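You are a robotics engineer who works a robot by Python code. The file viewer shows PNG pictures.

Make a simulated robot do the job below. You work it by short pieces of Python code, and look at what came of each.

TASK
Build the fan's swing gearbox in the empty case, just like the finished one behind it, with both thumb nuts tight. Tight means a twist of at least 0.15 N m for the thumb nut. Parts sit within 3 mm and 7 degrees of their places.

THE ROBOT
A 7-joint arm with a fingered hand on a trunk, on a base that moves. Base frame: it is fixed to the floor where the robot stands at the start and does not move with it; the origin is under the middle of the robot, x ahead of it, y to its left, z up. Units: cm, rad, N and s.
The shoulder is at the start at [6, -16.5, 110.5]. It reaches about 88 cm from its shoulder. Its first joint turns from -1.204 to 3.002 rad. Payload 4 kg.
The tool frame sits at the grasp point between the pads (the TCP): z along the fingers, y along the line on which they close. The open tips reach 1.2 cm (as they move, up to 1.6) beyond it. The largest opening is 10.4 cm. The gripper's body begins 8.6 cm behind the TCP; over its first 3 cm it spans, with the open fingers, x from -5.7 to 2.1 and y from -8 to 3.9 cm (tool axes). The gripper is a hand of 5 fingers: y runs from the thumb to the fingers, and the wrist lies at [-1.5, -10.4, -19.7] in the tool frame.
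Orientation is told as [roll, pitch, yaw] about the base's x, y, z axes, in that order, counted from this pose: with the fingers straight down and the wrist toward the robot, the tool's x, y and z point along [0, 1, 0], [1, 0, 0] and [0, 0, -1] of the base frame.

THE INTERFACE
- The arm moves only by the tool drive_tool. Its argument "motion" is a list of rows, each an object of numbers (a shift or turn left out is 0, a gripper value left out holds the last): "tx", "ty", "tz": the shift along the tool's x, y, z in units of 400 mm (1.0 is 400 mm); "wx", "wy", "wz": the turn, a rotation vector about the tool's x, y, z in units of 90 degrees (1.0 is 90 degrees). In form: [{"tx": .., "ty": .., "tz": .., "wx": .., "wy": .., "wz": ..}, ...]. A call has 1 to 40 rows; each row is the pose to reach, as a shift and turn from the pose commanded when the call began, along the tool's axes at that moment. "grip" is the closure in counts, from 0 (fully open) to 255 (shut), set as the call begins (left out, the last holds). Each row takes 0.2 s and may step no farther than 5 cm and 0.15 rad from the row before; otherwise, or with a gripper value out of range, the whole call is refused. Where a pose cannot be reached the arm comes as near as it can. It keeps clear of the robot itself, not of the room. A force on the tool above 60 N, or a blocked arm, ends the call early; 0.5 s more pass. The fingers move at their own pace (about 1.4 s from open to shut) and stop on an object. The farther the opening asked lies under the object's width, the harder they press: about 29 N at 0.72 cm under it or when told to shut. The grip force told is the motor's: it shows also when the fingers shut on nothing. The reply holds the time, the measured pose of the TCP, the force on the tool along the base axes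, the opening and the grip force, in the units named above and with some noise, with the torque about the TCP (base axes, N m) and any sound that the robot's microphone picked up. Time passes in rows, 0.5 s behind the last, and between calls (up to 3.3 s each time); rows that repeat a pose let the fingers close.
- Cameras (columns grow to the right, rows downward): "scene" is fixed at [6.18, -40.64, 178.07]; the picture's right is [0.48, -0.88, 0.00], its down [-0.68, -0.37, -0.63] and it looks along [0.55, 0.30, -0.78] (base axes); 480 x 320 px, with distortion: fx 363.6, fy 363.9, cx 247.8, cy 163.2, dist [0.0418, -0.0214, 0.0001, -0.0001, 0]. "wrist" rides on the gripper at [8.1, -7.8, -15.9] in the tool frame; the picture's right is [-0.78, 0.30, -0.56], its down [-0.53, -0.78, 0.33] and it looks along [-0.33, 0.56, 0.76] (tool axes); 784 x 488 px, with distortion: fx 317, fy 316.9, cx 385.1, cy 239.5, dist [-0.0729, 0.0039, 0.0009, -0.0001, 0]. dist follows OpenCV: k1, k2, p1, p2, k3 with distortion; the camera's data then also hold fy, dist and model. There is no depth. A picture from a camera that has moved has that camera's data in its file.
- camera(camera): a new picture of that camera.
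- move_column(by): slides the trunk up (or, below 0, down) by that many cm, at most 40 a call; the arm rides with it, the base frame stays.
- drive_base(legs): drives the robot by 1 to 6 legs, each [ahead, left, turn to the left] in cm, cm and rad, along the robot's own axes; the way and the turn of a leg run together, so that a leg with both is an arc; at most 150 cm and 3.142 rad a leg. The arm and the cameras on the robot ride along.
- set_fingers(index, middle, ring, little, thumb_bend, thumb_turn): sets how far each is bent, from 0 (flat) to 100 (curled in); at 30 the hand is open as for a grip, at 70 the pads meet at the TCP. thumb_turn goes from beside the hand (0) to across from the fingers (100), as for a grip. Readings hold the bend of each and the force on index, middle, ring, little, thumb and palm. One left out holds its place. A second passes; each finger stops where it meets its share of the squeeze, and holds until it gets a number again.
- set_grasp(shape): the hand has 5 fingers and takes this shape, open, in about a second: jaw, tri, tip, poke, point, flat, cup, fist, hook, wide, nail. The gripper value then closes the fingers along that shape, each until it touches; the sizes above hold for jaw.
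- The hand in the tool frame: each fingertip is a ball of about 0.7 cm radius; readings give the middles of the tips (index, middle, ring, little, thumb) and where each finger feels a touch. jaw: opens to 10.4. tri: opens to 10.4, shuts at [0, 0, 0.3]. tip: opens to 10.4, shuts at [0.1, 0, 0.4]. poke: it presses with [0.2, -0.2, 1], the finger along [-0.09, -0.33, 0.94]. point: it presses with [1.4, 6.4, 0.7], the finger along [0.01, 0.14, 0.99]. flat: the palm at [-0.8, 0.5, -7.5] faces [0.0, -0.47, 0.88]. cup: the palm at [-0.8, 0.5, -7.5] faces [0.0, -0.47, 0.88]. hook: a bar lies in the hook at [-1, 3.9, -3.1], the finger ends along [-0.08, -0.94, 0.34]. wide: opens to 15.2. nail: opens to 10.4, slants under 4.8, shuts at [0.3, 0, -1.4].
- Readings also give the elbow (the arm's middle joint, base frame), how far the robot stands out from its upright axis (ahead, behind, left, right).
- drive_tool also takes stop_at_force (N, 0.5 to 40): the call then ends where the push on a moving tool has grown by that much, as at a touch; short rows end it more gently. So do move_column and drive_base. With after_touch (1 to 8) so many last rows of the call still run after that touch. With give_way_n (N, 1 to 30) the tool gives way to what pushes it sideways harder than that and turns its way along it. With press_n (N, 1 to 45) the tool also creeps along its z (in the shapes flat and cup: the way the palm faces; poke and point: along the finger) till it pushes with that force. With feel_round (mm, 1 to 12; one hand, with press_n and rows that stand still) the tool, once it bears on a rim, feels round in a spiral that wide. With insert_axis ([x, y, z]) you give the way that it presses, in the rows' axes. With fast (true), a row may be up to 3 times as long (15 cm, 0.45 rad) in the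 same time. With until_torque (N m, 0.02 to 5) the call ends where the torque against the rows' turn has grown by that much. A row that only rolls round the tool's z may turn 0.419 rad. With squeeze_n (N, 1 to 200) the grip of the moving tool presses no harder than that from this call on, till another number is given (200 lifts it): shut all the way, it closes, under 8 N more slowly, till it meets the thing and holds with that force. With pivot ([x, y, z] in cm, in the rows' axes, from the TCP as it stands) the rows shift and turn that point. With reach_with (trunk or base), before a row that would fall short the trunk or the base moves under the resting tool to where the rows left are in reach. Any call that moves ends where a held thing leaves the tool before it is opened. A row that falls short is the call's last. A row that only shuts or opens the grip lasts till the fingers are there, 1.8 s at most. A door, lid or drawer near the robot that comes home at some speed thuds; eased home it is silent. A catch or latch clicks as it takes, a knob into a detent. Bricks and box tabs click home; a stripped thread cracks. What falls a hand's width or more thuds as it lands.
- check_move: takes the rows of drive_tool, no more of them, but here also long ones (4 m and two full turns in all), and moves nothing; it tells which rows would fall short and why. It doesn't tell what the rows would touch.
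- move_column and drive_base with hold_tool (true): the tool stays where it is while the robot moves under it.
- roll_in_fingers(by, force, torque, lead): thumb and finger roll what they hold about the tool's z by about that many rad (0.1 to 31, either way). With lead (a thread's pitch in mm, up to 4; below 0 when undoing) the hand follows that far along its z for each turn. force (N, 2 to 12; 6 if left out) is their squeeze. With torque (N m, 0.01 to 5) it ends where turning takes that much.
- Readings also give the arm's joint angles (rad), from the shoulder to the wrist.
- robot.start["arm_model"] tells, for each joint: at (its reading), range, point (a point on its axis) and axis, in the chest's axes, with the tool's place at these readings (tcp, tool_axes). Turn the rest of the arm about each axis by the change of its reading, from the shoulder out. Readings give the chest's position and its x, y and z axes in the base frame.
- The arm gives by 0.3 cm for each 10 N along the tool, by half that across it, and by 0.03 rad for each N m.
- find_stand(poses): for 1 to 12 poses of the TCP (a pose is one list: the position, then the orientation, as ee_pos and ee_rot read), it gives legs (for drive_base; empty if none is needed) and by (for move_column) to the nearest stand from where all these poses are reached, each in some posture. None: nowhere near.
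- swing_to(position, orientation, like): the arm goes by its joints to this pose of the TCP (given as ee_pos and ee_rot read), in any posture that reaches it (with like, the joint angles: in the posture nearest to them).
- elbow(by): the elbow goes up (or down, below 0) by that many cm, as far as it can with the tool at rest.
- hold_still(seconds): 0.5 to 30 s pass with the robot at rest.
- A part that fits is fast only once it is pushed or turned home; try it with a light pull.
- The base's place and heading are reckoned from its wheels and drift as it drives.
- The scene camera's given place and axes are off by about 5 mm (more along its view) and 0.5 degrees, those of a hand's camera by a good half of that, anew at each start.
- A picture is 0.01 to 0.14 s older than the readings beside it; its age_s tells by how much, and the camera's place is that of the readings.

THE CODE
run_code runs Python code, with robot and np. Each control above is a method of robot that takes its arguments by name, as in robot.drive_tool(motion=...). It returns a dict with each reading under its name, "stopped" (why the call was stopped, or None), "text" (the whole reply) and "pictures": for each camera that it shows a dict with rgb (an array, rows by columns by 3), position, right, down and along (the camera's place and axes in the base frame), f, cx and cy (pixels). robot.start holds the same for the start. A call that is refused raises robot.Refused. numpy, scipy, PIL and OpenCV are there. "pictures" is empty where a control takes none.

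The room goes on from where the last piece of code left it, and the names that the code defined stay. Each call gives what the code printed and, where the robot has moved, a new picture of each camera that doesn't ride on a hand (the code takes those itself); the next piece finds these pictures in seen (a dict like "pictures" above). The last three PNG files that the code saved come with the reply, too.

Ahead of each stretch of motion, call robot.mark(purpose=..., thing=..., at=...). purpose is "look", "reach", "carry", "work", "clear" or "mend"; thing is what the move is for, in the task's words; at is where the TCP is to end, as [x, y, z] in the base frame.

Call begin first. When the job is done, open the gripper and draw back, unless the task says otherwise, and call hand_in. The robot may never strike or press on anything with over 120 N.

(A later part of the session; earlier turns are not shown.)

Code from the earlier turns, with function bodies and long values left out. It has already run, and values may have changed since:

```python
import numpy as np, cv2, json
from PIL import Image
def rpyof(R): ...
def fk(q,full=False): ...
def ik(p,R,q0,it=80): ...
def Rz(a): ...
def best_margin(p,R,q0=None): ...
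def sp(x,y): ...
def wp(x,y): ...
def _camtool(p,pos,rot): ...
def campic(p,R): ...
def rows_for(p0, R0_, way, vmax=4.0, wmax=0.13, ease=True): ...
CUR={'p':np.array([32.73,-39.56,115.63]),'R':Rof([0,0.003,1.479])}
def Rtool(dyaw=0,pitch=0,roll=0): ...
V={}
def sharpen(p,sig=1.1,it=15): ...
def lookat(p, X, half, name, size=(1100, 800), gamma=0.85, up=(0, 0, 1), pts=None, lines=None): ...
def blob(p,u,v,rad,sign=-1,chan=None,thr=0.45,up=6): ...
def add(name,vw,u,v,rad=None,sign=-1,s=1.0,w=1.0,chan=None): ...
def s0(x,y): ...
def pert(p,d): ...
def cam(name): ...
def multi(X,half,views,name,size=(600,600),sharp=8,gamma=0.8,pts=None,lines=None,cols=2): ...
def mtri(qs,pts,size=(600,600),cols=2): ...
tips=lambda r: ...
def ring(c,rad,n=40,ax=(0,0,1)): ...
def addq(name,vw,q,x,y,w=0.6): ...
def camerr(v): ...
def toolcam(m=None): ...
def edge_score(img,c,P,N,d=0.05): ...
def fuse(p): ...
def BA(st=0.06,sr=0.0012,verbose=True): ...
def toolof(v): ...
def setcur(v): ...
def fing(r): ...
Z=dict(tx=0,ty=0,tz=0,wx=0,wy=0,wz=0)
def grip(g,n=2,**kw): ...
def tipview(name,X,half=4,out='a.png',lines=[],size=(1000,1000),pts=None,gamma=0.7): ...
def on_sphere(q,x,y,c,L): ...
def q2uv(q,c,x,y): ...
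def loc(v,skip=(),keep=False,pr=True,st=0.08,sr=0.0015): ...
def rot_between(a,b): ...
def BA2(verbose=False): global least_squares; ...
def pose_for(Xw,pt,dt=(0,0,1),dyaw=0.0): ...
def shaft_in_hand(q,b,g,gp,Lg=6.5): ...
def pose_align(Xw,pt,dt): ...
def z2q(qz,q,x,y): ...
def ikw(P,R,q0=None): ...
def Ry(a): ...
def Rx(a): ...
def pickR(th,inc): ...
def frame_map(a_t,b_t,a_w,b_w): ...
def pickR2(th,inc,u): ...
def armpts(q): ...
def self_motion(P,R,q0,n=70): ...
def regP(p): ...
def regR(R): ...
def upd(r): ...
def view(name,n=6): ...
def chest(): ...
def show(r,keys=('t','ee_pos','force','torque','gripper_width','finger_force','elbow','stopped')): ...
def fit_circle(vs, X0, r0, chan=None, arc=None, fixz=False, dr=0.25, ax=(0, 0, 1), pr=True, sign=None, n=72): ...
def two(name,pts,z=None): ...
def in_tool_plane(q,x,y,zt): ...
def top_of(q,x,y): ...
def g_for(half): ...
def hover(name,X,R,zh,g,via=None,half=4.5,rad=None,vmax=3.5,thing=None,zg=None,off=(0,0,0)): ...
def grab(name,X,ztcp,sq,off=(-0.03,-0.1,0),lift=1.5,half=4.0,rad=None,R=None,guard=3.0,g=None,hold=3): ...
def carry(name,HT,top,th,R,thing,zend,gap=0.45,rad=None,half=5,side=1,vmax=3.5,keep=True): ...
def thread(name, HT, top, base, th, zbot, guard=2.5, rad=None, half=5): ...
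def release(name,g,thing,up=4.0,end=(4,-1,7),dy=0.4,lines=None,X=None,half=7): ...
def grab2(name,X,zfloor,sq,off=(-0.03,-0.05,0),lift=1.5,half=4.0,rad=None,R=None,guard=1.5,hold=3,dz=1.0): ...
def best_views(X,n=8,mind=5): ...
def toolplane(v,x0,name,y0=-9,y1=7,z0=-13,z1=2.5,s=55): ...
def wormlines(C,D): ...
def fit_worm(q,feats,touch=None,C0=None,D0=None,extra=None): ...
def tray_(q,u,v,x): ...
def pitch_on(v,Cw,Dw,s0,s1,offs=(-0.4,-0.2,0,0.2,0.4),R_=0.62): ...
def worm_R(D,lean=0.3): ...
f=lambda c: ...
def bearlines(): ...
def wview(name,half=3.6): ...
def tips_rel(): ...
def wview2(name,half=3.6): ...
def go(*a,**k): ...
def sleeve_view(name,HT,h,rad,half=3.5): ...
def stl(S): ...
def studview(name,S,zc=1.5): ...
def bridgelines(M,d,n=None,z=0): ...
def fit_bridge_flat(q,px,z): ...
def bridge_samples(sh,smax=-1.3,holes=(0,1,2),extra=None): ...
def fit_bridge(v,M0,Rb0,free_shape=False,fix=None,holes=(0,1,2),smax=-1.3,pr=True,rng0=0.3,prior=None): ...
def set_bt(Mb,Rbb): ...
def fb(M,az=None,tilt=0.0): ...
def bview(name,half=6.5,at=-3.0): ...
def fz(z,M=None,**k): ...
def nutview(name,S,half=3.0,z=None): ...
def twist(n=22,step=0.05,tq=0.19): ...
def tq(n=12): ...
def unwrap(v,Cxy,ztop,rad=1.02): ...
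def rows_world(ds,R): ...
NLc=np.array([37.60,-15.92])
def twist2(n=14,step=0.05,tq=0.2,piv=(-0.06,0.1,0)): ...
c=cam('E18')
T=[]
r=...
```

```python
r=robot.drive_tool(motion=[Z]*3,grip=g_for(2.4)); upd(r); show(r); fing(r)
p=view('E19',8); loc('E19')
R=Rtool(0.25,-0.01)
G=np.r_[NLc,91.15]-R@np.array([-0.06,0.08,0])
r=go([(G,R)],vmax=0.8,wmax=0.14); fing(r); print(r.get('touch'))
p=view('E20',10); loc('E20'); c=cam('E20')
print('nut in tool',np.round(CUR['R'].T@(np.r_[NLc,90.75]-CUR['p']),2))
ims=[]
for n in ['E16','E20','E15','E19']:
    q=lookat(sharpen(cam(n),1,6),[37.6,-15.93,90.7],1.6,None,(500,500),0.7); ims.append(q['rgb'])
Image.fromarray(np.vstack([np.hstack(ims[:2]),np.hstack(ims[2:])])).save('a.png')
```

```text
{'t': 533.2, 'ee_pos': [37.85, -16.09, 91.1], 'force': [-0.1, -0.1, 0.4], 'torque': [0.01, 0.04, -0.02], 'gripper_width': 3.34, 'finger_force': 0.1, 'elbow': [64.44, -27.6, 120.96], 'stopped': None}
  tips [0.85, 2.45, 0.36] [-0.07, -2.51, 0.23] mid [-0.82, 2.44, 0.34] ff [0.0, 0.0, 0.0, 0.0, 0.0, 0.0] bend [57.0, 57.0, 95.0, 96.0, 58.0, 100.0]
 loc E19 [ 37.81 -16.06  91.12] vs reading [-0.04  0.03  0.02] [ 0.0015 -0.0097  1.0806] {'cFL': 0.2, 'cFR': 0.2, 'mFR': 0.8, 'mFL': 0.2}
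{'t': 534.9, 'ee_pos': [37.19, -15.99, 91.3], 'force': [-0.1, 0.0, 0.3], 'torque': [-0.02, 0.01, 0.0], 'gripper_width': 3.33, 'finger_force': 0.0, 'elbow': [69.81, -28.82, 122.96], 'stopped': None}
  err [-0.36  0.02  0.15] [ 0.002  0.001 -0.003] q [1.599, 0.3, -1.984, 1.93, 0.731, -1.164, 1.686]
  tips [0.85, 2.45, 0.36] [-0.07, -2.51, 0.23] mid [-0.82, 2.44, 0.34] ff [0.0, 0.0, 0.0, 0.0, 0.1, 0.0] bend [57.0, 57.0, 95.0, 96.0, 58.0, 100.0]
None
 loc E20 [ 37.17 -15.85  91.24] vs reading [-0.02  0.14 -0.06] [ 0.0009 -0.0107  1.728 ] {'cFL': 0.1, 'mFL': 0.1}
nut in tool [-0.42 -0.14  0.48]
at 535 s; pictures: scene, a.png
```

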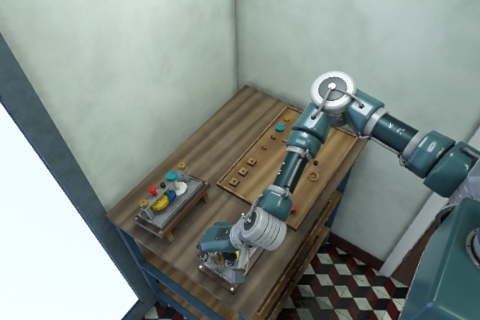

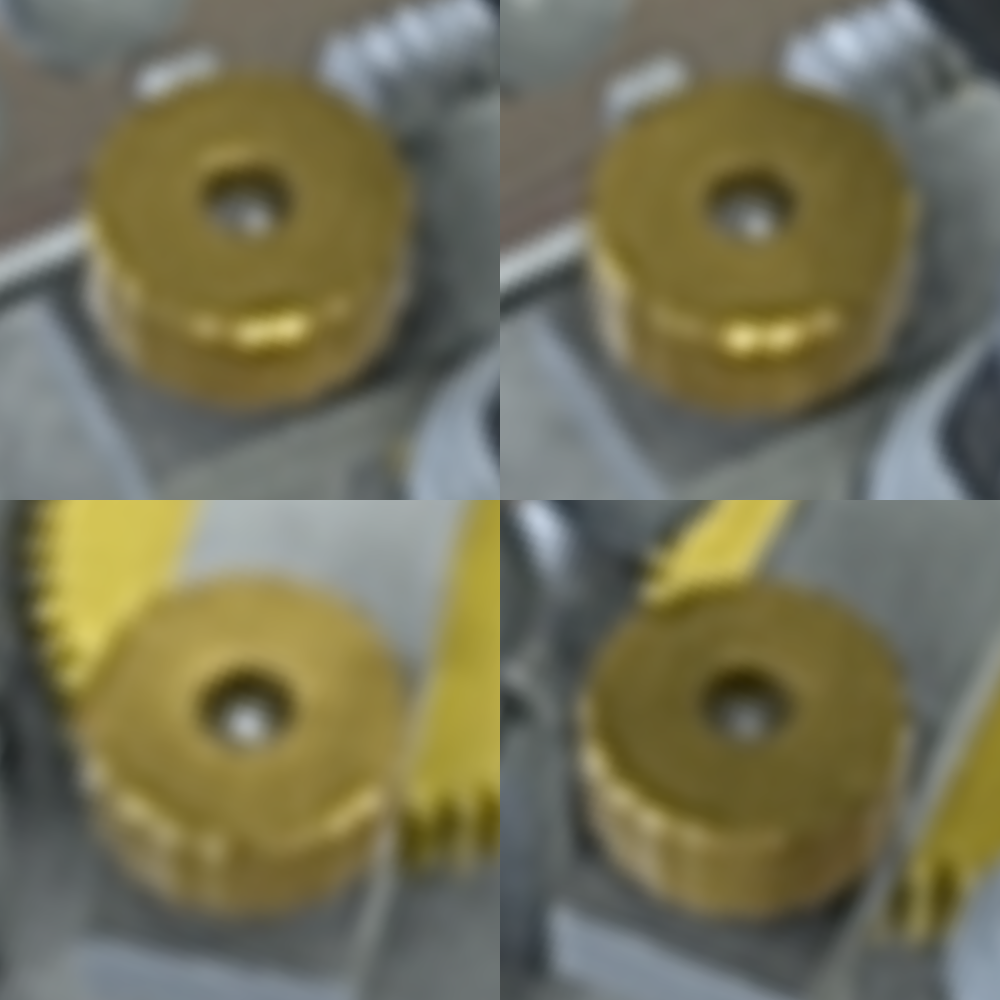

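```python
R=CUR['R']
G=np.r_[NLc,91.15]-R@np.array([-0.06,0.08,0])
r=go([(G,R)],vmax=0.5); 
p=view('E21',8); loc('E21')
d=CUR['R'].T@(np.r_[NLc,90.75]-CUR['p']); print('nut in tool',np.round(d,2))
if np.hypot(d[0]+0.06,d[1]-0.08)<0.17:
    r=robot.drive_tool(motion=[Z]*4,grip=255,squeeze_n=200); CUR['r']=r; show(r); fing(r); print(r.get('touch'))
```

```text
{'t': 535.4, 'ee_pos': [37.71, -16.05, 91.29], 'force': [0.0, 0.4, -0.6], 'torque': [0.01, -0.04, -0.01], 'gripper_width': 3.33, 'finger_force': 0.0, 'elbow': [70.01, -29.06, 123.31], 'stopped': None}
  err [ 0.16 -0.04  0.14] [ 0.001  0.001 -0.002] q [1.599, 0.314, -1.986, 1.941, 0.724, -1.162, 1.686]
 loc E21 [ 37.66 -15.92  91.25] vs reading [-0.05  0.13 -0.04] [ 0.0012 -0.011   1.728 ] {'cFL': 0.1, 'mFL': 0.1}
nut in tool [0.06 0.   0.5 ]
{'t': 537.3, 'ee_pos': [37.83, -16.03, 91.16], 'force': [1.4, -2.4, -0.3], 'torque': [-0.03, 0.01, 0.04], 'gripper_width': 1.14, 'finger_force': 28.5, 'elbow': [70.17, -29.09, 123.23], 'stopped': None}
  tips [1.0, 1.35, 0.3] [-0.12, -1.45, 0.32] mid [-0.9, 1.28, 0.24] ff [11.7, 9.8, 0.0, 0.0, 21.1, 0.0] bend [66.0, 67.0, 100.0, 100.0, 65.0, 100.0]
[[0.74, 0.94, 0.37], [-0.65, 0.91, 0.28], None, None, [-0.02, -0.86, 0.3]]
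at 537 s; pictures: scene
```

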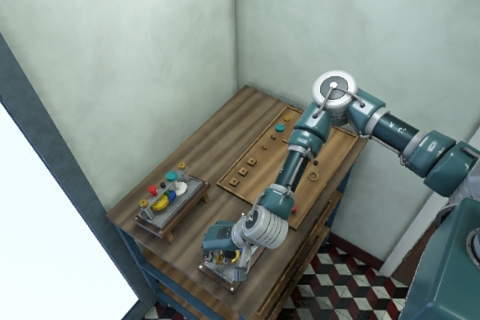

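```python
y0=rpyof(CUR['R'])[2]
rows=[Z,Z]+[dict(wz=(i+1)*0.14/(np.pi/2)) for i in range(6)]
r=robot.drive_tool(motion=rows,until_torque=0.2,pivot=[0.05,0.1,0]); upd(r); show(r); fing(r); print(r.get('touch'),'turned %.3f'%(y0-rpyof(CUR['R'])[2]))
print(r['text'][:300])
```

```text
{'t': 539.4, 'ee_pos': [37.75, -16.21, 91.02], 'force': [6.5, -5.8, 0.4], 'torque': [0.11, 0.04, -0.04], 'gripper_width': 0.62, 'finger_force': 29.2, 'elbow': [62.97, -27.57, 119.26], 'stopped': None}
  tips [1.0, 1.35, 0.3] [-0.93, -0.34, -0.13] mid [-1.13, 0.25, 0.02] ff [16.1, 0.0, 0.0, 0.0, 25.9, 0.1] bend [65.0, 72.0, 100.0, 100.0, 68.0, 100.0]
[[0.68, 1.03, 0.41], None, None, None, [-0.65, -0.22, -0.06]] turned 0.839
t: 539.4
ee_pos: [37.75, -16.21, 91.02]
ee_rot: [0.009, -0.008, 0.889]
force: [6.5, -5.8, 0.4]
torque: [0.11, 0.04, -0.04]
gripper_width: 0.62
finger_force: 29.2
shape: tri
bend: [65.0, 72.0, 100.0, 100.0, 68.0, 100.0]
finger forces: [16.1, 0.0, 0.0, 0.0, 25.9, 0.1]
fingertips: [[1.0, 1.35, 0.3], [-
at 539 s; pictures: scene
```

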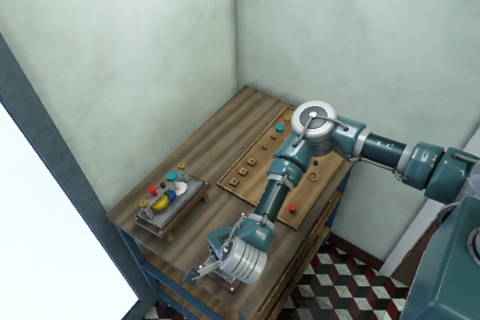

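```python
r=robot.drive_tool(motion=[Z]*2,grip=g_for(2.4)); upd(r); show(r); fing(r)
p=view('E22',12); loc('E22'); c=cam('E22')
d=CUR['R'].T@(np.r_[NLc,90.75]-CUR['p']); print('nut in tool',np.round(d,2))
q=lookat(sharpen(c,1,6),[37.6,-15.93,90.6],3.5,'a.png',(1000,900),0.85,pts=[np.r_[NLc,91.15]],lines=[ring(np.r_[NLc,91.15],1.02)])
print([k for k in V if k.startswith('E')])
```

```text
{'t': 542.3, 'ee_pos': [37.78, -16.21, 91.04], 'force': [0.2, -0.7, -1.0], 'torque': [-0.01, 0.0, 0.02], 'gripper_width': 3.42, 'finger_force': 0.0, 'elbow': [62.71, -27.34, 119.44], 'stopped': None}
  tips [0.89, 2.41, 0.35] [-0.04, -2.56, 0.31] mid [-0.83, 2.59, 0.45] ff [0.0, 0.1, 0.0, 0.0, 0.0, 0.0] bend [57.0, 55.0, 95.0, 96.0, 57.0, 100.0]
 loc E22 [ 37.81 -16.1   90.99] vs reading [ 0.03  0.11 -0.05] [ 0.0119 -0.0037  0.8919] {'cFL': 0.1, 'mFR': 0.2, 'mFL': 0.1}
nut in tool [0.28 0.   0.24]
['E', 'E2', 'E3', 'E4', 'E1', 'E5', 'E6', 'E7', 'E8', 'E9', 'E10', 'E11', 'E12', 'E13', 'E14', 'E15', 'E16', 'E17', 'E18', 'E19', 'E20', 'E21', 'E22']
at 542 s; pictures: scene, a.png
```

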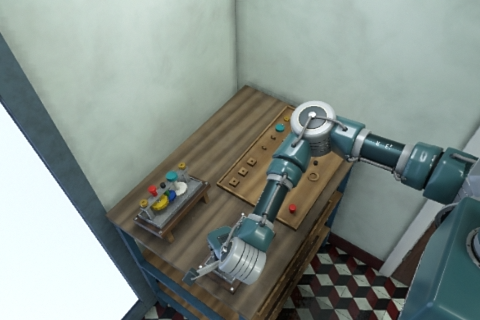

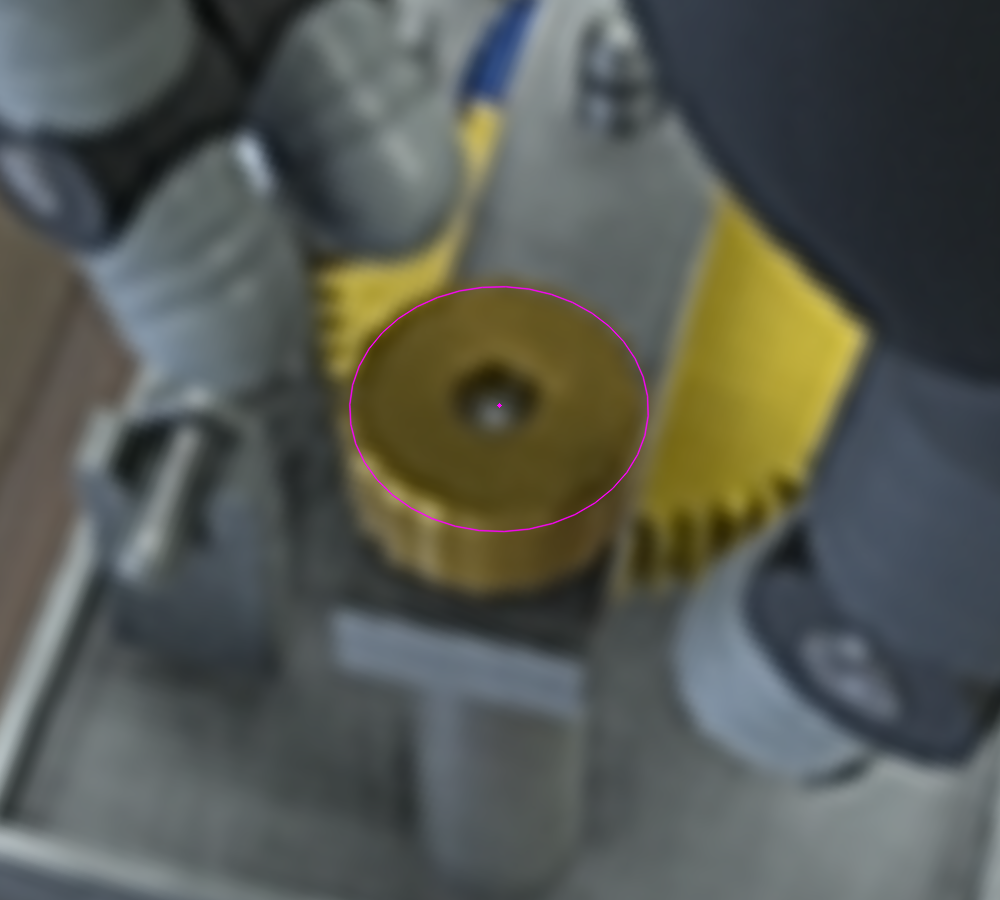

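```python
names=['E8','E9','E10','E11','E12','E13','E14','E15','E16','E17','E18','E19','E20','E21','E22']
ims=[unwrap(n,NLc,91.15) for n in names]
Image.fromarray(np.vstack(ims[:8])).save('a.png'); Image.fromarray(np.vstack(ims[7:])).save('b.png')
for n in names: print(n,np.round(V[n]['tcp'],2),np.round(rpyof(V[n]['Rt']),3))
```

```text
E8 [ 37.53 -16.04  91.07] [ 0.007 -0.004  0.537]
E9 [ 37.52 -16.1   91.15] [-0.    -0.003  0.136]
E10 [ 37.53 -16.18  91.18] [-0.    -0.003  0.136]
E11 [ 37.81 -15.7   91.  ] [ 0.005 -0.018  1.674]
E12 [ 37.57 -15.99  91.27] [ 0.003 -0.011  1.675]
E13 [ 38.72 -16.28  91.05] [-0.01  -0.016  0.863]
E14 [ 39.45 -15.87  91.13] [-0.011 -0.018  0.855]
E15 [ 37.8  -16.28  93.57] [-0.008 -0.013  0.864]
E16 [ 37.51 -16.    91.3 ] [-0.009 -0.008  1.78 ]
E17 [ 37.53 -16.12  91.19] [-0.007 -0.01   1.782]
E18 [ 37.48 -16.12  91.2 ] [ 0.008 -0.012  1.084]
E19 [ 37.85 -16.09  91.1 ] [ 0.001 -0.011  1.079]
E20 [ 37.19 -15.99  91.3 ] [ 0.001 -0.012  1.727]
E21 [ 37.71 -16.05  91.29] [ 0.002 -0.012  1.726]
E22 [ 37.78 -16.21  91.04] [ 0.009 -0.007  0.889]
at 542 s; pictures: a.png, b.png
```

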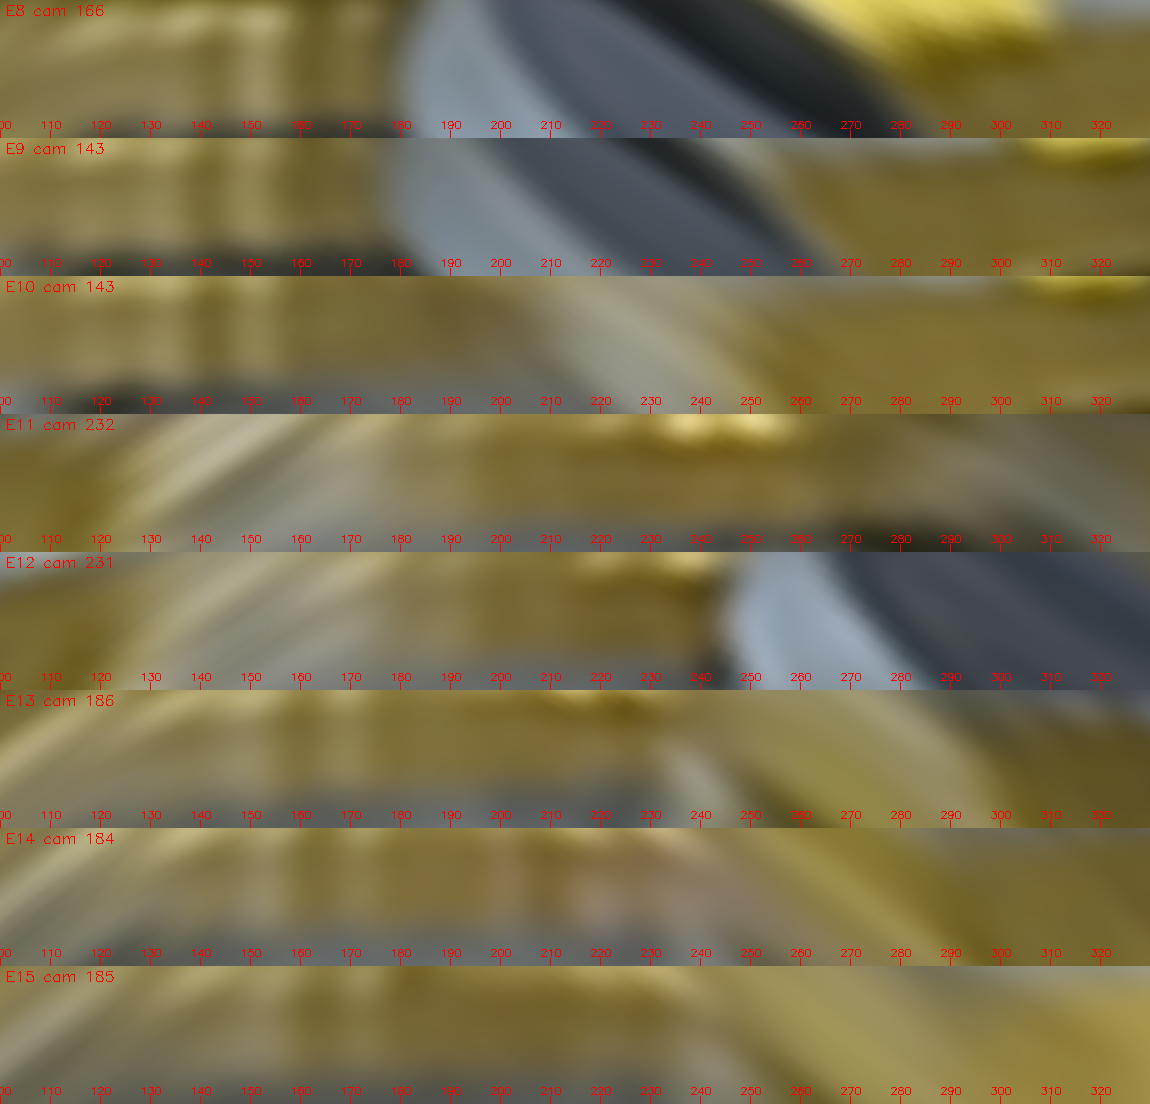

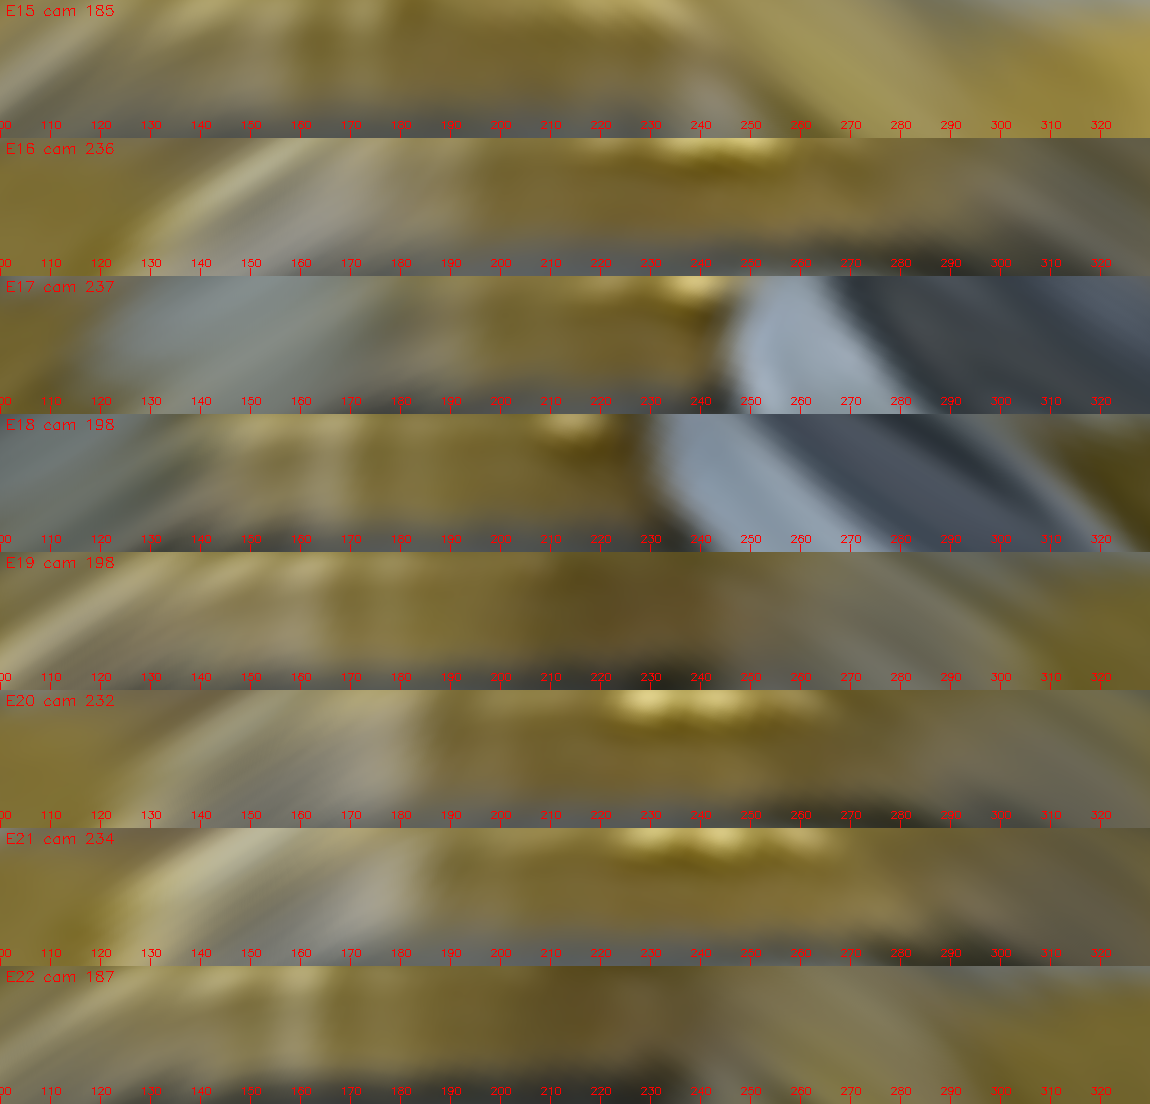

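```python
def place_on(C,z,R,bias,name,vmax=0.8,wmax=0.12,tol=0.1,**kw):
    G=np.r_[C[:2],z]-R@np.array([bias[0],bias[1],0])
    r=go([(G,R)],vmax=vmax,wmax=wmax,**kw)
    p=view(name,8); loc(name)
    d=CUR['R'].T@(np.r_[C[:2],z-0.4]-CUR['p']); print('nut in tool',np.round(d,2))
    return d
robot.mark(purpose='work',thing='the first thumb nut',at=[37.6,-15.9,91.2])
CUR['p']=CUR['p']+np.array([-0.05,0.08,0.12])  # the arm sits this far off its aim
d=place_on(NLc,91.15,Rtool(0.2,-0.01),(-0.25,0.08),'E23')
```

```text
{'t': 544.3, 'ee_pos': [37.13, -16.08, 91.11], 'force': [0.5, -0.6, -0.6], 'torque': [0.01, -0.03, 0.01], 'gripper_width': 3.42, 'finger_force': 0.0, 'elbow': [69.22, -29.02, 122.69], 'stopped': None}
  err [-0.23 -0.05 -0.04] [ 0.001 -0.007 -0.002] q [1.564, 0.284, -1.965, 1.918, 0.719, -1.223, 1.717]
 loc E23 [ 37.07 -15.94  91.15] vs reading [-0.06  0.14  0.04] [-0.0062 -0.0098  1.6782] {'cFL': 0.0, 'mFL': 0.0}
nut in tool [-0.53 -0.04  0.4 ]
at 544 s; pictures: scene
```

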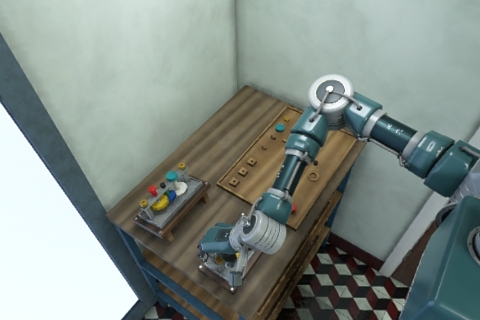

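```python
d=place_on(NLc,91.15,CUR['R'],(-0.37,0.06),'E24',vmax=0.5)
if np.hypot(d[0]+0.27,d[1]-0.06)<0.15:
    r=robot.drive_tool(motion=[Z]*6,grip=255,squeeze_n=200); upd(r); show(r); fing(r); print(r.get('touch')); print(r['text'][:160])
```

```text
{'t': 544.8, 'ee_pos': [37.29, -16.02, 91.15], 'force': [-0.7, -0.4, 0.4], 'torque': [0.03, 0.01, 0.0], 'gripper_width': 3.42, 'finger_force': 0.0, 'elbow': [69.36, -28.78, 122.62], 'stopped': None}
  err [ 0.05 -0.    0.  ] [ 0.     0.001 -0.002] q [1.566, 0.291, -1.965, 1.927, 0.717, -1.225, 1.719]
 loc E24 [ 37.28 -16.05  91.21] vs reading [-0.01 -0.03  0.06] [-0.0041 -0.0106  1.6755] {'cFL': 0.0, 'mFL': 0.1}
nut in tool [-0.32  0.09  0.46]
{'t': 547.3, 'ee_pos': [36.96, -16.26, 91.16], 'force': [-4.8, -2.7, -0.3], 'torque': [0.01, -0.01, 0.05], 'gripper_width': 1.12, 'finger_force': 29.7, 'elbow': [69.26, -28.73, 122.61], 'stopped': None}
  tips [0.74, 0.62, 0.2] [-0.02, -1.11, 0.23] mid [-0.94, 1.73, 0.25] ff [14.4, 17.8, 0.0, 0.0, 24.3, 0.0] bend [71.0, 63.0, 100.0, 100.0, 66.0, 100.0]
[[0.37, 0.46, 0.15], [-0.74, 1.27, 0.22], None, None, [-0.16, -0.69, 0.17]]
t: 547.3
ee_pos: [36.96, -16.26, 91.16]
ee_rot: [-0.002, -0.008, 1.678]
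force: [-4.8, -2.7, -0.3]
mean force: [-1.23, -0.46, -0.07]
torque: [0.01, -0.01, 0.05]
at 547 s; pictures: scene
```

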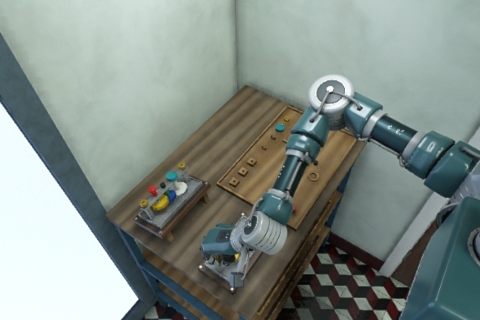

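```python
def nut_torque(r,C):
    # twist about the nut's own axis, from the wrist readings
    P=regP(r['ee_pos'])+OFFV; d=(np.array(C[:2])-P[:2])/100; F=r['force']
    return r['torque'][2]-(d[0]*F[1]-d[1]*F[0])
OFFV=np.array([-0.02,0.08,0])
def lean_twist(n,step,lean,piv,tq,phi0=0,nr=4):
    rows=[]
    for i in range(n):
        a=(i+1)*step; s=lean*min(1,(i+1)/nr)
        rows.append(dict(wz=a/(np.pi/2),tx=-s*np.cos(a)/40,ty=-s*np.sin(a)/40))
    y0=rpyof(CUR['R'])[2]
    r=robot.drive_tool(motion=rows,until_torque=tq,pivot=list(piv)); upd(r); show(r); fing(r); print(r.get('touch'),'turned %.3f'%(y0-rpyof(CUR['R'])[2])); return r
r=lean_twist(11,0.04,0.6,(-0.32,0.09,0),0.24)
print('nut torque %.3f'%nut_torque(r,NLc))
p=view('E25',12); loc('E25'); c=cam('E25')
d=CUR['R'].T@(np.r_[NLc,90.75]-CUR['p']); print('nut in tool',np.round(d,2))
q=lookat(sharpen(c,1,6),[37.6,-15.93,90.6],3.5,'a.png',(1000,900),0.85,pts=[np.r_[NLc,91.15]],lines=[ring(np.r_[NLc,91.15],1.02)])
Image.fromarray(np.vstack([unwrap(n,NLc,91.15) for n in ['E20','E21','E22','E23','E24','E25']])).save('b.png')
```

```text
{'t': 550.1, 'ee_pos': [38.17, -15.41, 91.33], 'force': [3.2, 4.9, -1.5], 'torque': [0.0, 0.01, 0.0], 'gripper_width': 0.02, 'finger_force': 29.0, 'elbow': [66.08, -28.04, 121.36], 'stopped': 'stopped in row 11: the held thing left the tool; the commanded pose is now the measured one'}
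  !! stopped in row 11: the held thing left the tool; the commanded pose is now the measured one
  tips [0.66, 0.81, 0.53] [1.48, 1.13, -0.45] mid [-1.01, -0.69, -0.47] ff [0.0, 3.4, 0.0, 0.0, 0.0, 0.1] bend [67.0, 76.0, 100.0, 100.0, 83.0, 96.0]
[None, [-0.41, -0.68, 0.13], None, None, None] turned 0.424
nut torque 0.008
 loc E25 [ 38.24 -15.46  91.37] vs reading [ 0.07 -0.05  0.04] [-0.0021 -0.0268  1.2557] {'cFL': 0.2, 'cFR': 0.1, 'mFL': 0.1}
nut in tool [ 0.46 -0.65  0.6 ]
at 550 s; pictures: scene, a.png, b.png
```

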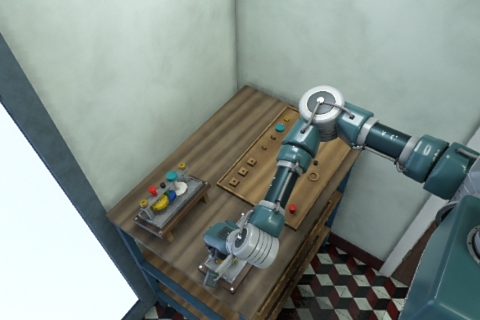

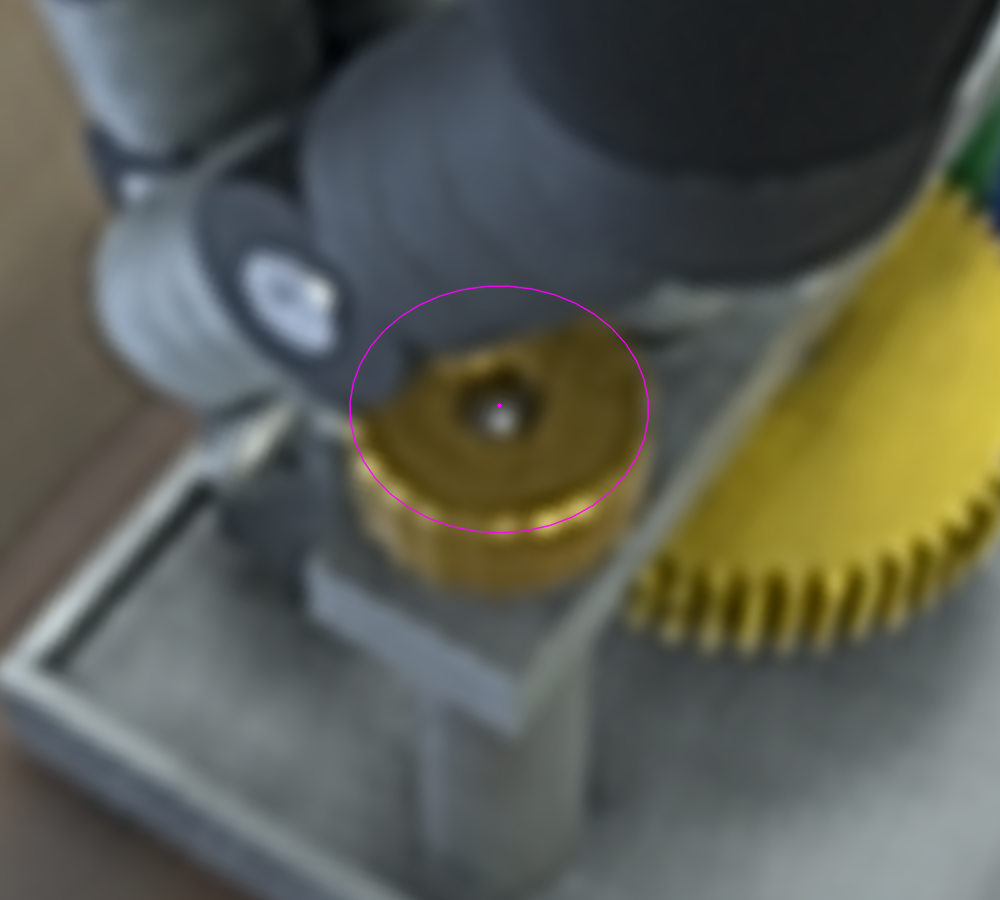

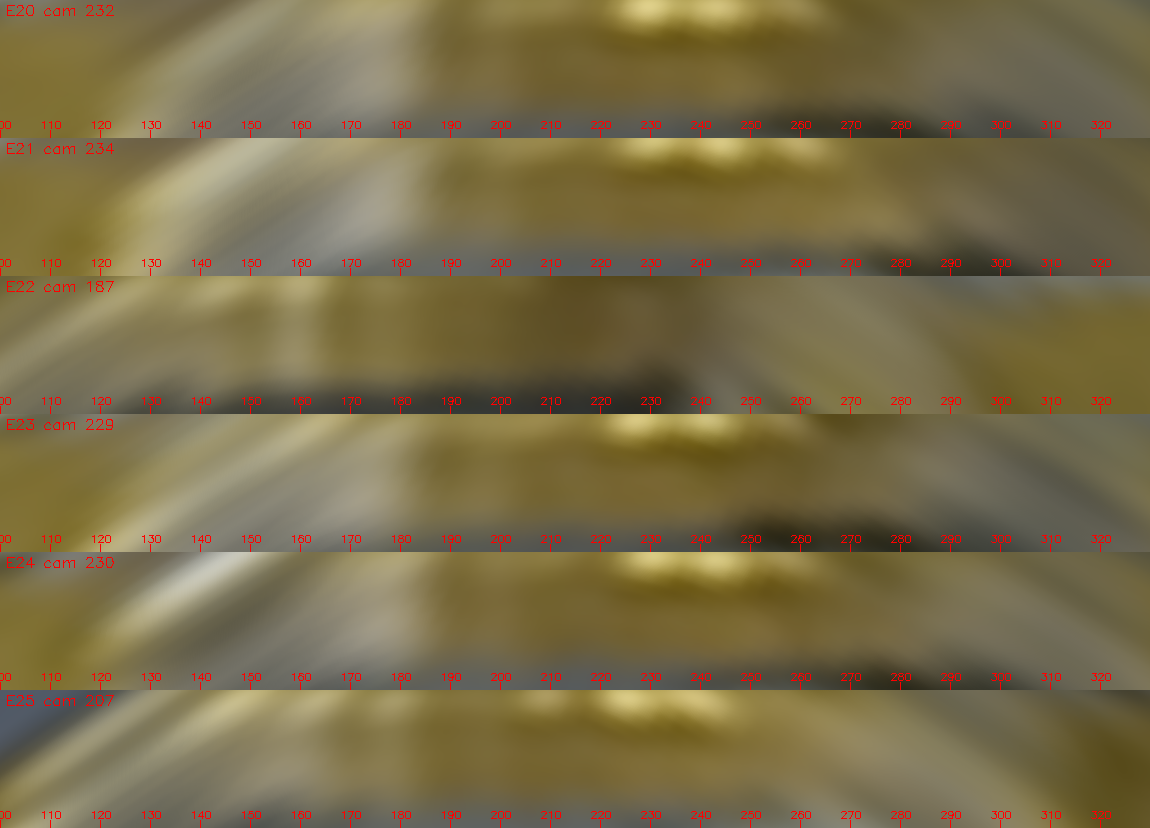

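```python
robot.mark(purpose='mend',thing='the first thumb nut',at=[37.6,-15.9,91.2])
R=Rtool(0.15,-0.01)
r=go([(CUR['p']+[0,0,1.2],CUR['R']),(np.r_[NLc,93.2]+[0.3,0,0],R)],vmax=0.8,wmax=0.12); fing(r); print(r.get('touch'))
r=robot.set_grasp(shape='tip'); upd(r); fing(r)
r=robot.set_fingers(index=57,thumb_bend=57,thumb_turn=92); upd(r); print(r['text'])
```

```text
{'t': 552.4, 'ee_pos': [37.78, -16.07, 93.12], 'force': [0.5, -0.4, 0.6], 'torque': [-0.04, 0.01, 0.01], 'gripper_width': 0.02, 'finger_force': 29.0, 'elbow': [70.15, -29.14, 123.02], 'stopped': None}
  err [-0.12 -0.15 -0.08] [-0.     0.002  0.   ] q [1.573, 0.312, -1.915, 1.955, 0.749, -1.283, 1.724]
  tips [0.79, 0.66, 0.55] [1.6, 1.07, -0.44] mid [-1.0, -0.89, -0.51] ff [0.0, 0.0, 0.1, 0.1, 0.1, 0.2] bend [69.0, 76.0, 100.0, 100.0, 76.0, 95.0]
None
  tips [0.17, 5.39, 0.37] [0.06, -5.13, 0.37] mid [-0.94, -0.36, -4.68] ff [0.0, 0.1, 0.0, 0.0, 0.0, 0.0] bend [33.0, 93.0, 96.0, 98.0, 32.0, 97.0]
t: 554.4
ee_pos: [37.77, -16.07, 93.12]
ee_rot: [0.002, -0.01, 1.63]
force: [0.0, -0.3, 0.0]
mean force: [-0.04, 0.01, 0.02]
torque: [-0.02, -0.01, 0.03]
gripper_width: 5.47
finger_force: 0.1
shape: fingers
bend: [39.0, 93.0, 95.0, 97.0, 52.0, 95.0]
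finger forces: [0.1, 0.0, 0.1, 0.0, 0.0, 0.0]
fingertips: [[0.73, 4.2, 0.71], [-0.94, -0.36, -4.68], [-2.56, -0.69, -5.62], [-3.71, -0.77, -6.35], [1.12, -2.85, 0.33]]
joint angles: [1.573, 0.312, -1.915, 1.955, 0.749, -1.283, 1.724]
elbow: [70.15, -29.14, 123.02]
trunk travel left (down, up): [-73.3, 17.7]
robot x, y, heading: [41.48, -65.44, 1.477]
stands out: [53.7, 24.0, 24.0, 31.9]
chest position: [41.53, -65.12, 123.74]
chest axes: [[0.0934, 0.9956, -0.0028], [-0.9956, 0.0934, 0.0013], [0.0015, 0.0026, 1.0]]
stops so far: 1
at 554 s; pictures: scene
```

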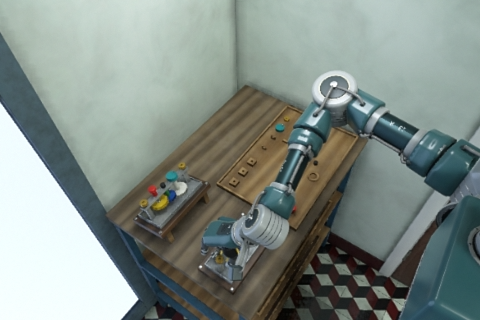

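```python
r=robot.set_fingers(index=57,thumb_bend=56,thumb_turn=90); upd(r); fing(r); print(r['t'],r['gripper_width'])
p=view('E26',8); loc('E26'); c=cam('E26')
tips=[CUR['p']+CUR['R']@np.array(r['fingertips'][i]) for i in (0,4)]
q=lookat(sharpen(c,1,6),[37.6,-15.93,92],5,'a.png',(1000,900),0.85,pts=tips+[np.r_[NLc,91.15]],lines=[ring(np.r_[NLc,91.15],1.02)])
```

```text
tips [0.73, 4.13, 0.73] [1.28, -2.82, 0.25] mid [-0.94, -0.36, -4.68] ff [0.1, 0.1, 0.1, 0.0, 0.0, 0.0] bend [39.0, 93.0, 95.0, 97.0, 52.0, 93.0]
555.3 5.47
 loc E26 [ 37.71 -16.13  93.18] vs reading [-0.06 -0.06  0.07] [ 0.0028 -0.01    1.6305] {'cFL': 0.0, 'mFL': 0.0}
at 555 s; pictures: scene, a.png
```

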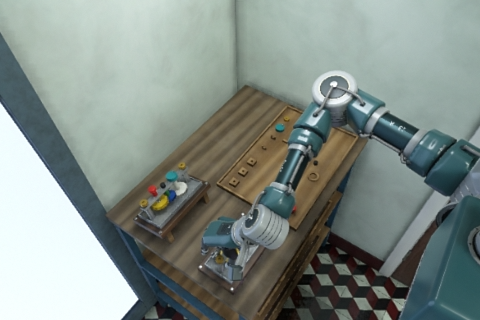

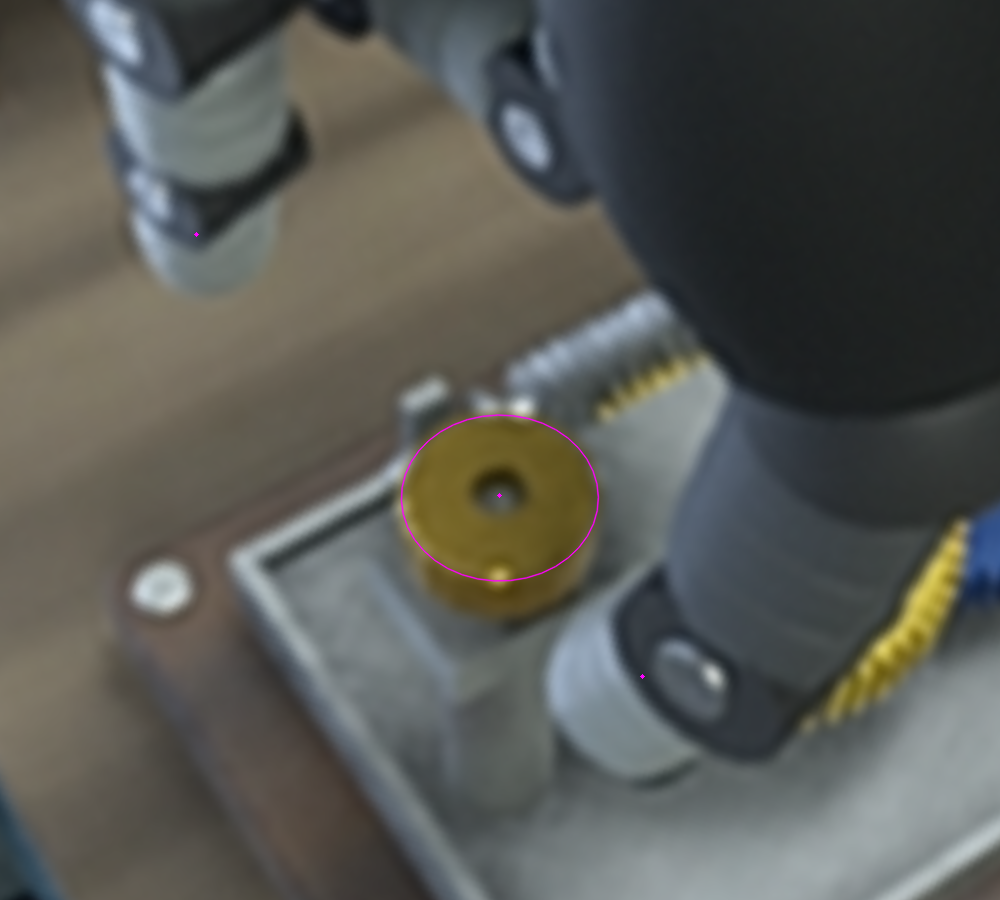

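```python
r=robot.set_fingers(index=60); upd(r); fing(r); print(r['t'],r['gripper_width'],r.get('touch')); print(r['text'][:60])
```

```text
tips [0.66, 3.45, 0.77] [1.43, -2.81, 0.3] mid [-0.94, -0.36, -4.68] ff [0.0, 0.0, 0.0, 0.0, 0.0, 0.1] bend [44.0, 93.0, 95.0, 97.0, 53.0, 93.0]
556.2 4.83 None
t: 556.2
ee_pos: [37.77, -16.07, 93.11]
ee_rot: [0.002, -0.0
at 556 s; pictures: scene
```

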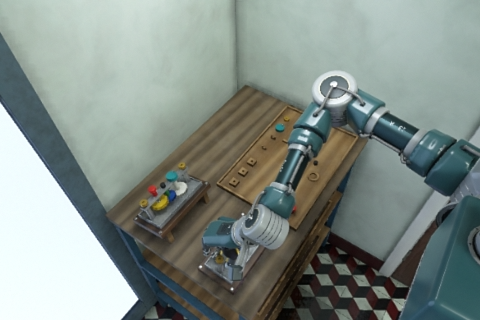

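```python
robot.mark(purpose='work',thing='the first thumb nut',at=[38.6,-15.9,91.2])
R=CUR['R']; G=np.r_[NLc,91.2]-R@np.array([1.0,0.0,0])
r=go([(G+[0,0,1.3],R),(G,R)],vmax=0.7,stop_at_force=5); fing(r); print(r.get('touch'))
p=view('E27',8); loc('E27'); c=cam('E27')
d=CUR['R'].T@(np.r_[NLc,90.75]-CUR['p']); print('nut in tool',np.round(d,2))
tips=[CUR['p']+CUR['R']@np.array(r['fingertips'][i]) for i in (0,4)]
q=lookat(sharpen(c,1,6),[37.6,-15.93,90.8],4.5,'a.png',(1000,900),0.85,pts=tips+[np.r_[NLc,91.15]],lines=[ring(np.r_[NLc,91.15],1.02)])
```

```text
{'t': 557.6, 'ee_pos': [38.69, -15.91, 91.28], 'force': [0.4, 0.1, -0.5], 'torque': [0.0, -0.02, 0.0], 'gripper_width': 4.8, 'finger_force': 0.0, 'elbow': [70.8, -29.59, 121.88], 'stopped': None}
  err [ 0.09 -0.05  0.08] [-0.002 -0.    -0.   ] q [1.536, 0.332, -1.937, 1.941, 0.702, -1.257, 1.723]
  tips [0.66, 3.45, 0.77] [1.43, -2.81, 0.3] mid [-0.94, -0.36, -4.68] ff [0.0, 0.0, 0.0, 0.0, 0.0, 0.0] bend [44.0, 93.0, 95.0, 97.0, 53.0, 93.0]
None
 loc E27 [ 38.65 -15.88  91.29] vs reading [-0.04  0.03  0.01] [ 0.0006 -0.0078  1.6349] {'cFL': 0.1, 'mFL': 0.1}
nut in tool [1.05 0.03 0.54]
at 558 s; pictures: scene, a.png
```

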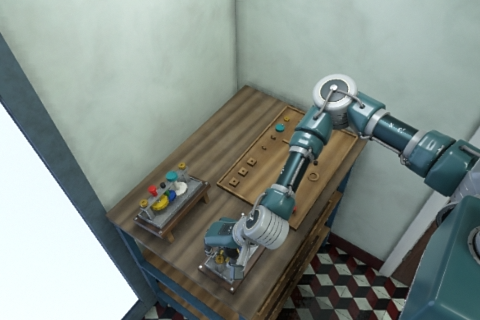

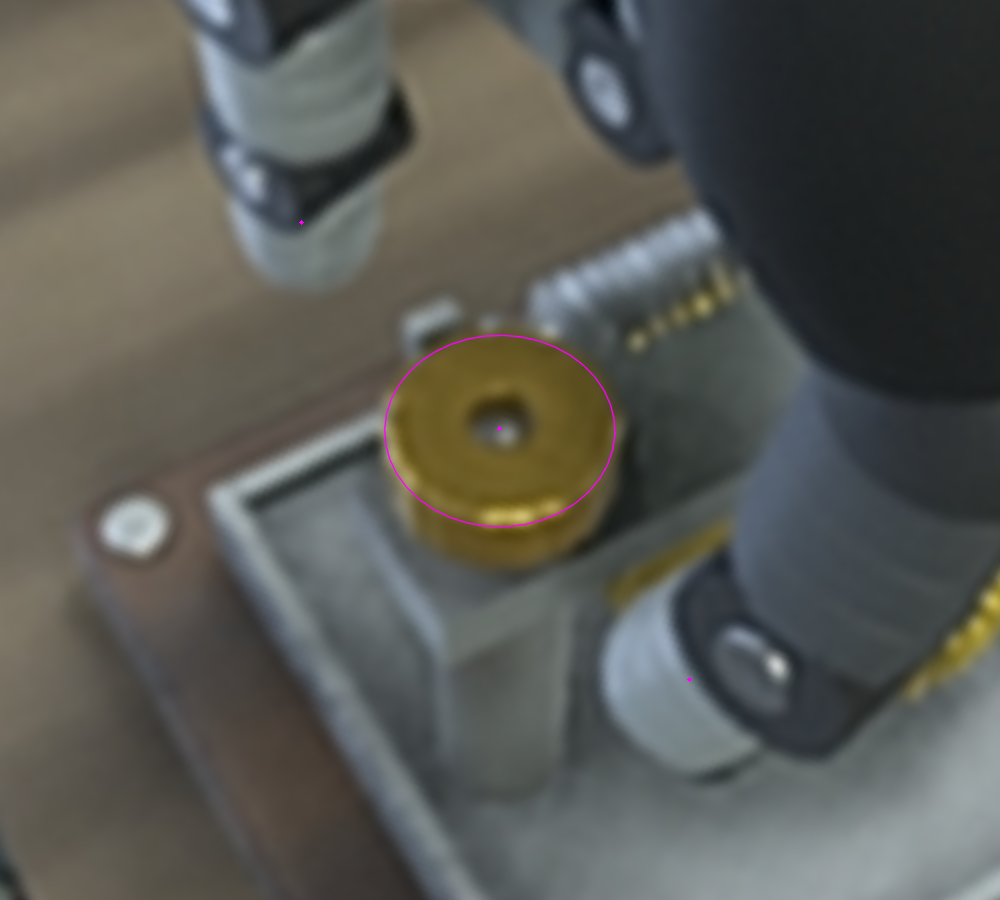

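```python
r=robot.set_fingers(index=68,thumb_bend=63); upd(r); fing(r); show(r); print(r.get('touch'))
```

```text
tips [0.74, 1.88, 0.76] [1.38, -1.8, 0.34] mid [-0.94, -0.36, -4.68] ff [0.0, 0.0, 0.0, 0.0, 0.0, 0.0] bend [55.0, 93.0, 95.0, 97.0, 63.0, 94.0]
{'t': 558.6, 'ee_pos': [38.67, -15.89, 91.32], 'force': [-0.1, 0.0, 0.4], 'torque': [-0.03, 0.01, 0.01], 'gripper_width': 2.29, 'finger_force': 0.0, 'elbow': [70.8, -29.59, 121.88], 'stopped': None}
None
at 559 s; pictures: scene
```

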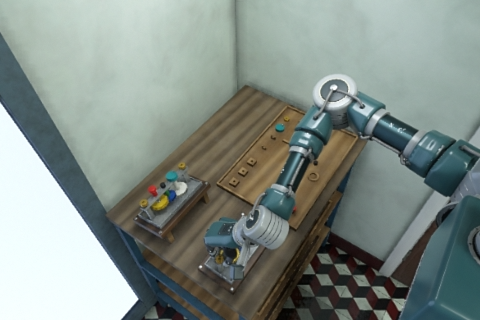

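```python
r=robot.drive_tool(motion=[dict(tz=0.11/40)]); upd(r); fing(r); show(r)
r=robot.set_fingers(index=74,thumb_bend=69); upd(r); fing(r); show(r); print(r.get('touch'))
OFFV=np.array([-0.04,0.03,0]); print('nut torque %.3f'%nut_torque(r,NLc))
```

```text
tips [0.74, 1.88, 0.76] [1.38, -1.8, 0.34] mid [-0.94, -0.36, -4.68] ff [0.0, 0.0, 0.0, 0.1, 0.1, 0.0] bend [55.0, 93.0, 95.0, 97.0, 63.0, 94.0]
{'t': 559.0, 'ee_pos': [38.51, -15.9, 91.21], 'force': [-0.9, -0.7, -0.3], 'torque': [-0.01, 0.01, 0.01], 'gripper_width': 2.29, 'finger_force': 0.0, 'elbow': [70.79, -29.24, 121.92], 'stopped': None}
  tips [0.66, 1.77, 0.72] [1.37, -1.31, 0.28] mid [-0.94, -0.36, -4.68] ff [1.9, 0.1, 0.1, 0.0, 5.9, 0.0] bend [55.0, 93.0, 95.0, 97.0, 67.0, 94.0]
{'t': 560.3, 'ee_pos': [38.57, -16.09, 91.06], 'force': [0.2, -3.7, 0.7], 'torque': [0.0, 0.03, 0.07], 'gripper_width': 1.68, 'finger_force': 4.2, 'elbow': [70.56, -29.07, 121.95], 'stopped': None}
[[0.76, 1.27, 0.56], None, None, None, [1.35, -0.71, 0.34]]
nut torque 0.036
at 560 s; pictures: scene
```

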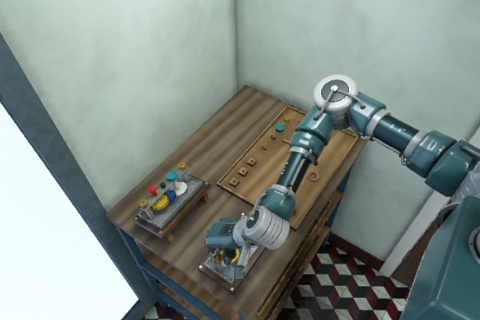

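```python
r=robot.set_fingers(index=80,thumb_bend=73); upd(r); fing(r); show(r); print(r.get('touch'))
print('nut torque %.3f'%nut_torque(r,NLc))
```

```text
tips [0.7, 2.24, 0.84] [2.13, -0.2, 0.05] mid [-0.94, -0.36, -4.68] ff [0.0, 0.0, 0.1, 0.0, 7.5, 0.0] bend [53.0, 93.0, 95.0, 97.0, 74.0, 89.0]
{'t': 561.5, 'ee_pos': [38.33, -16.1, 91.19], 'force': [-6.8, -2.2, -1.4], 'torque': [0.03, -0.01, 0.05], 'gripper_width': 1.52, 'finger_force': 3.7, 'elbow': [70.5, -29.09, 121.53], 'stopped': None}
[None, None, None, None, [1.71, -0.09, -0.03]]
nut torque 0.025
at 561 s; pictures: scene
```

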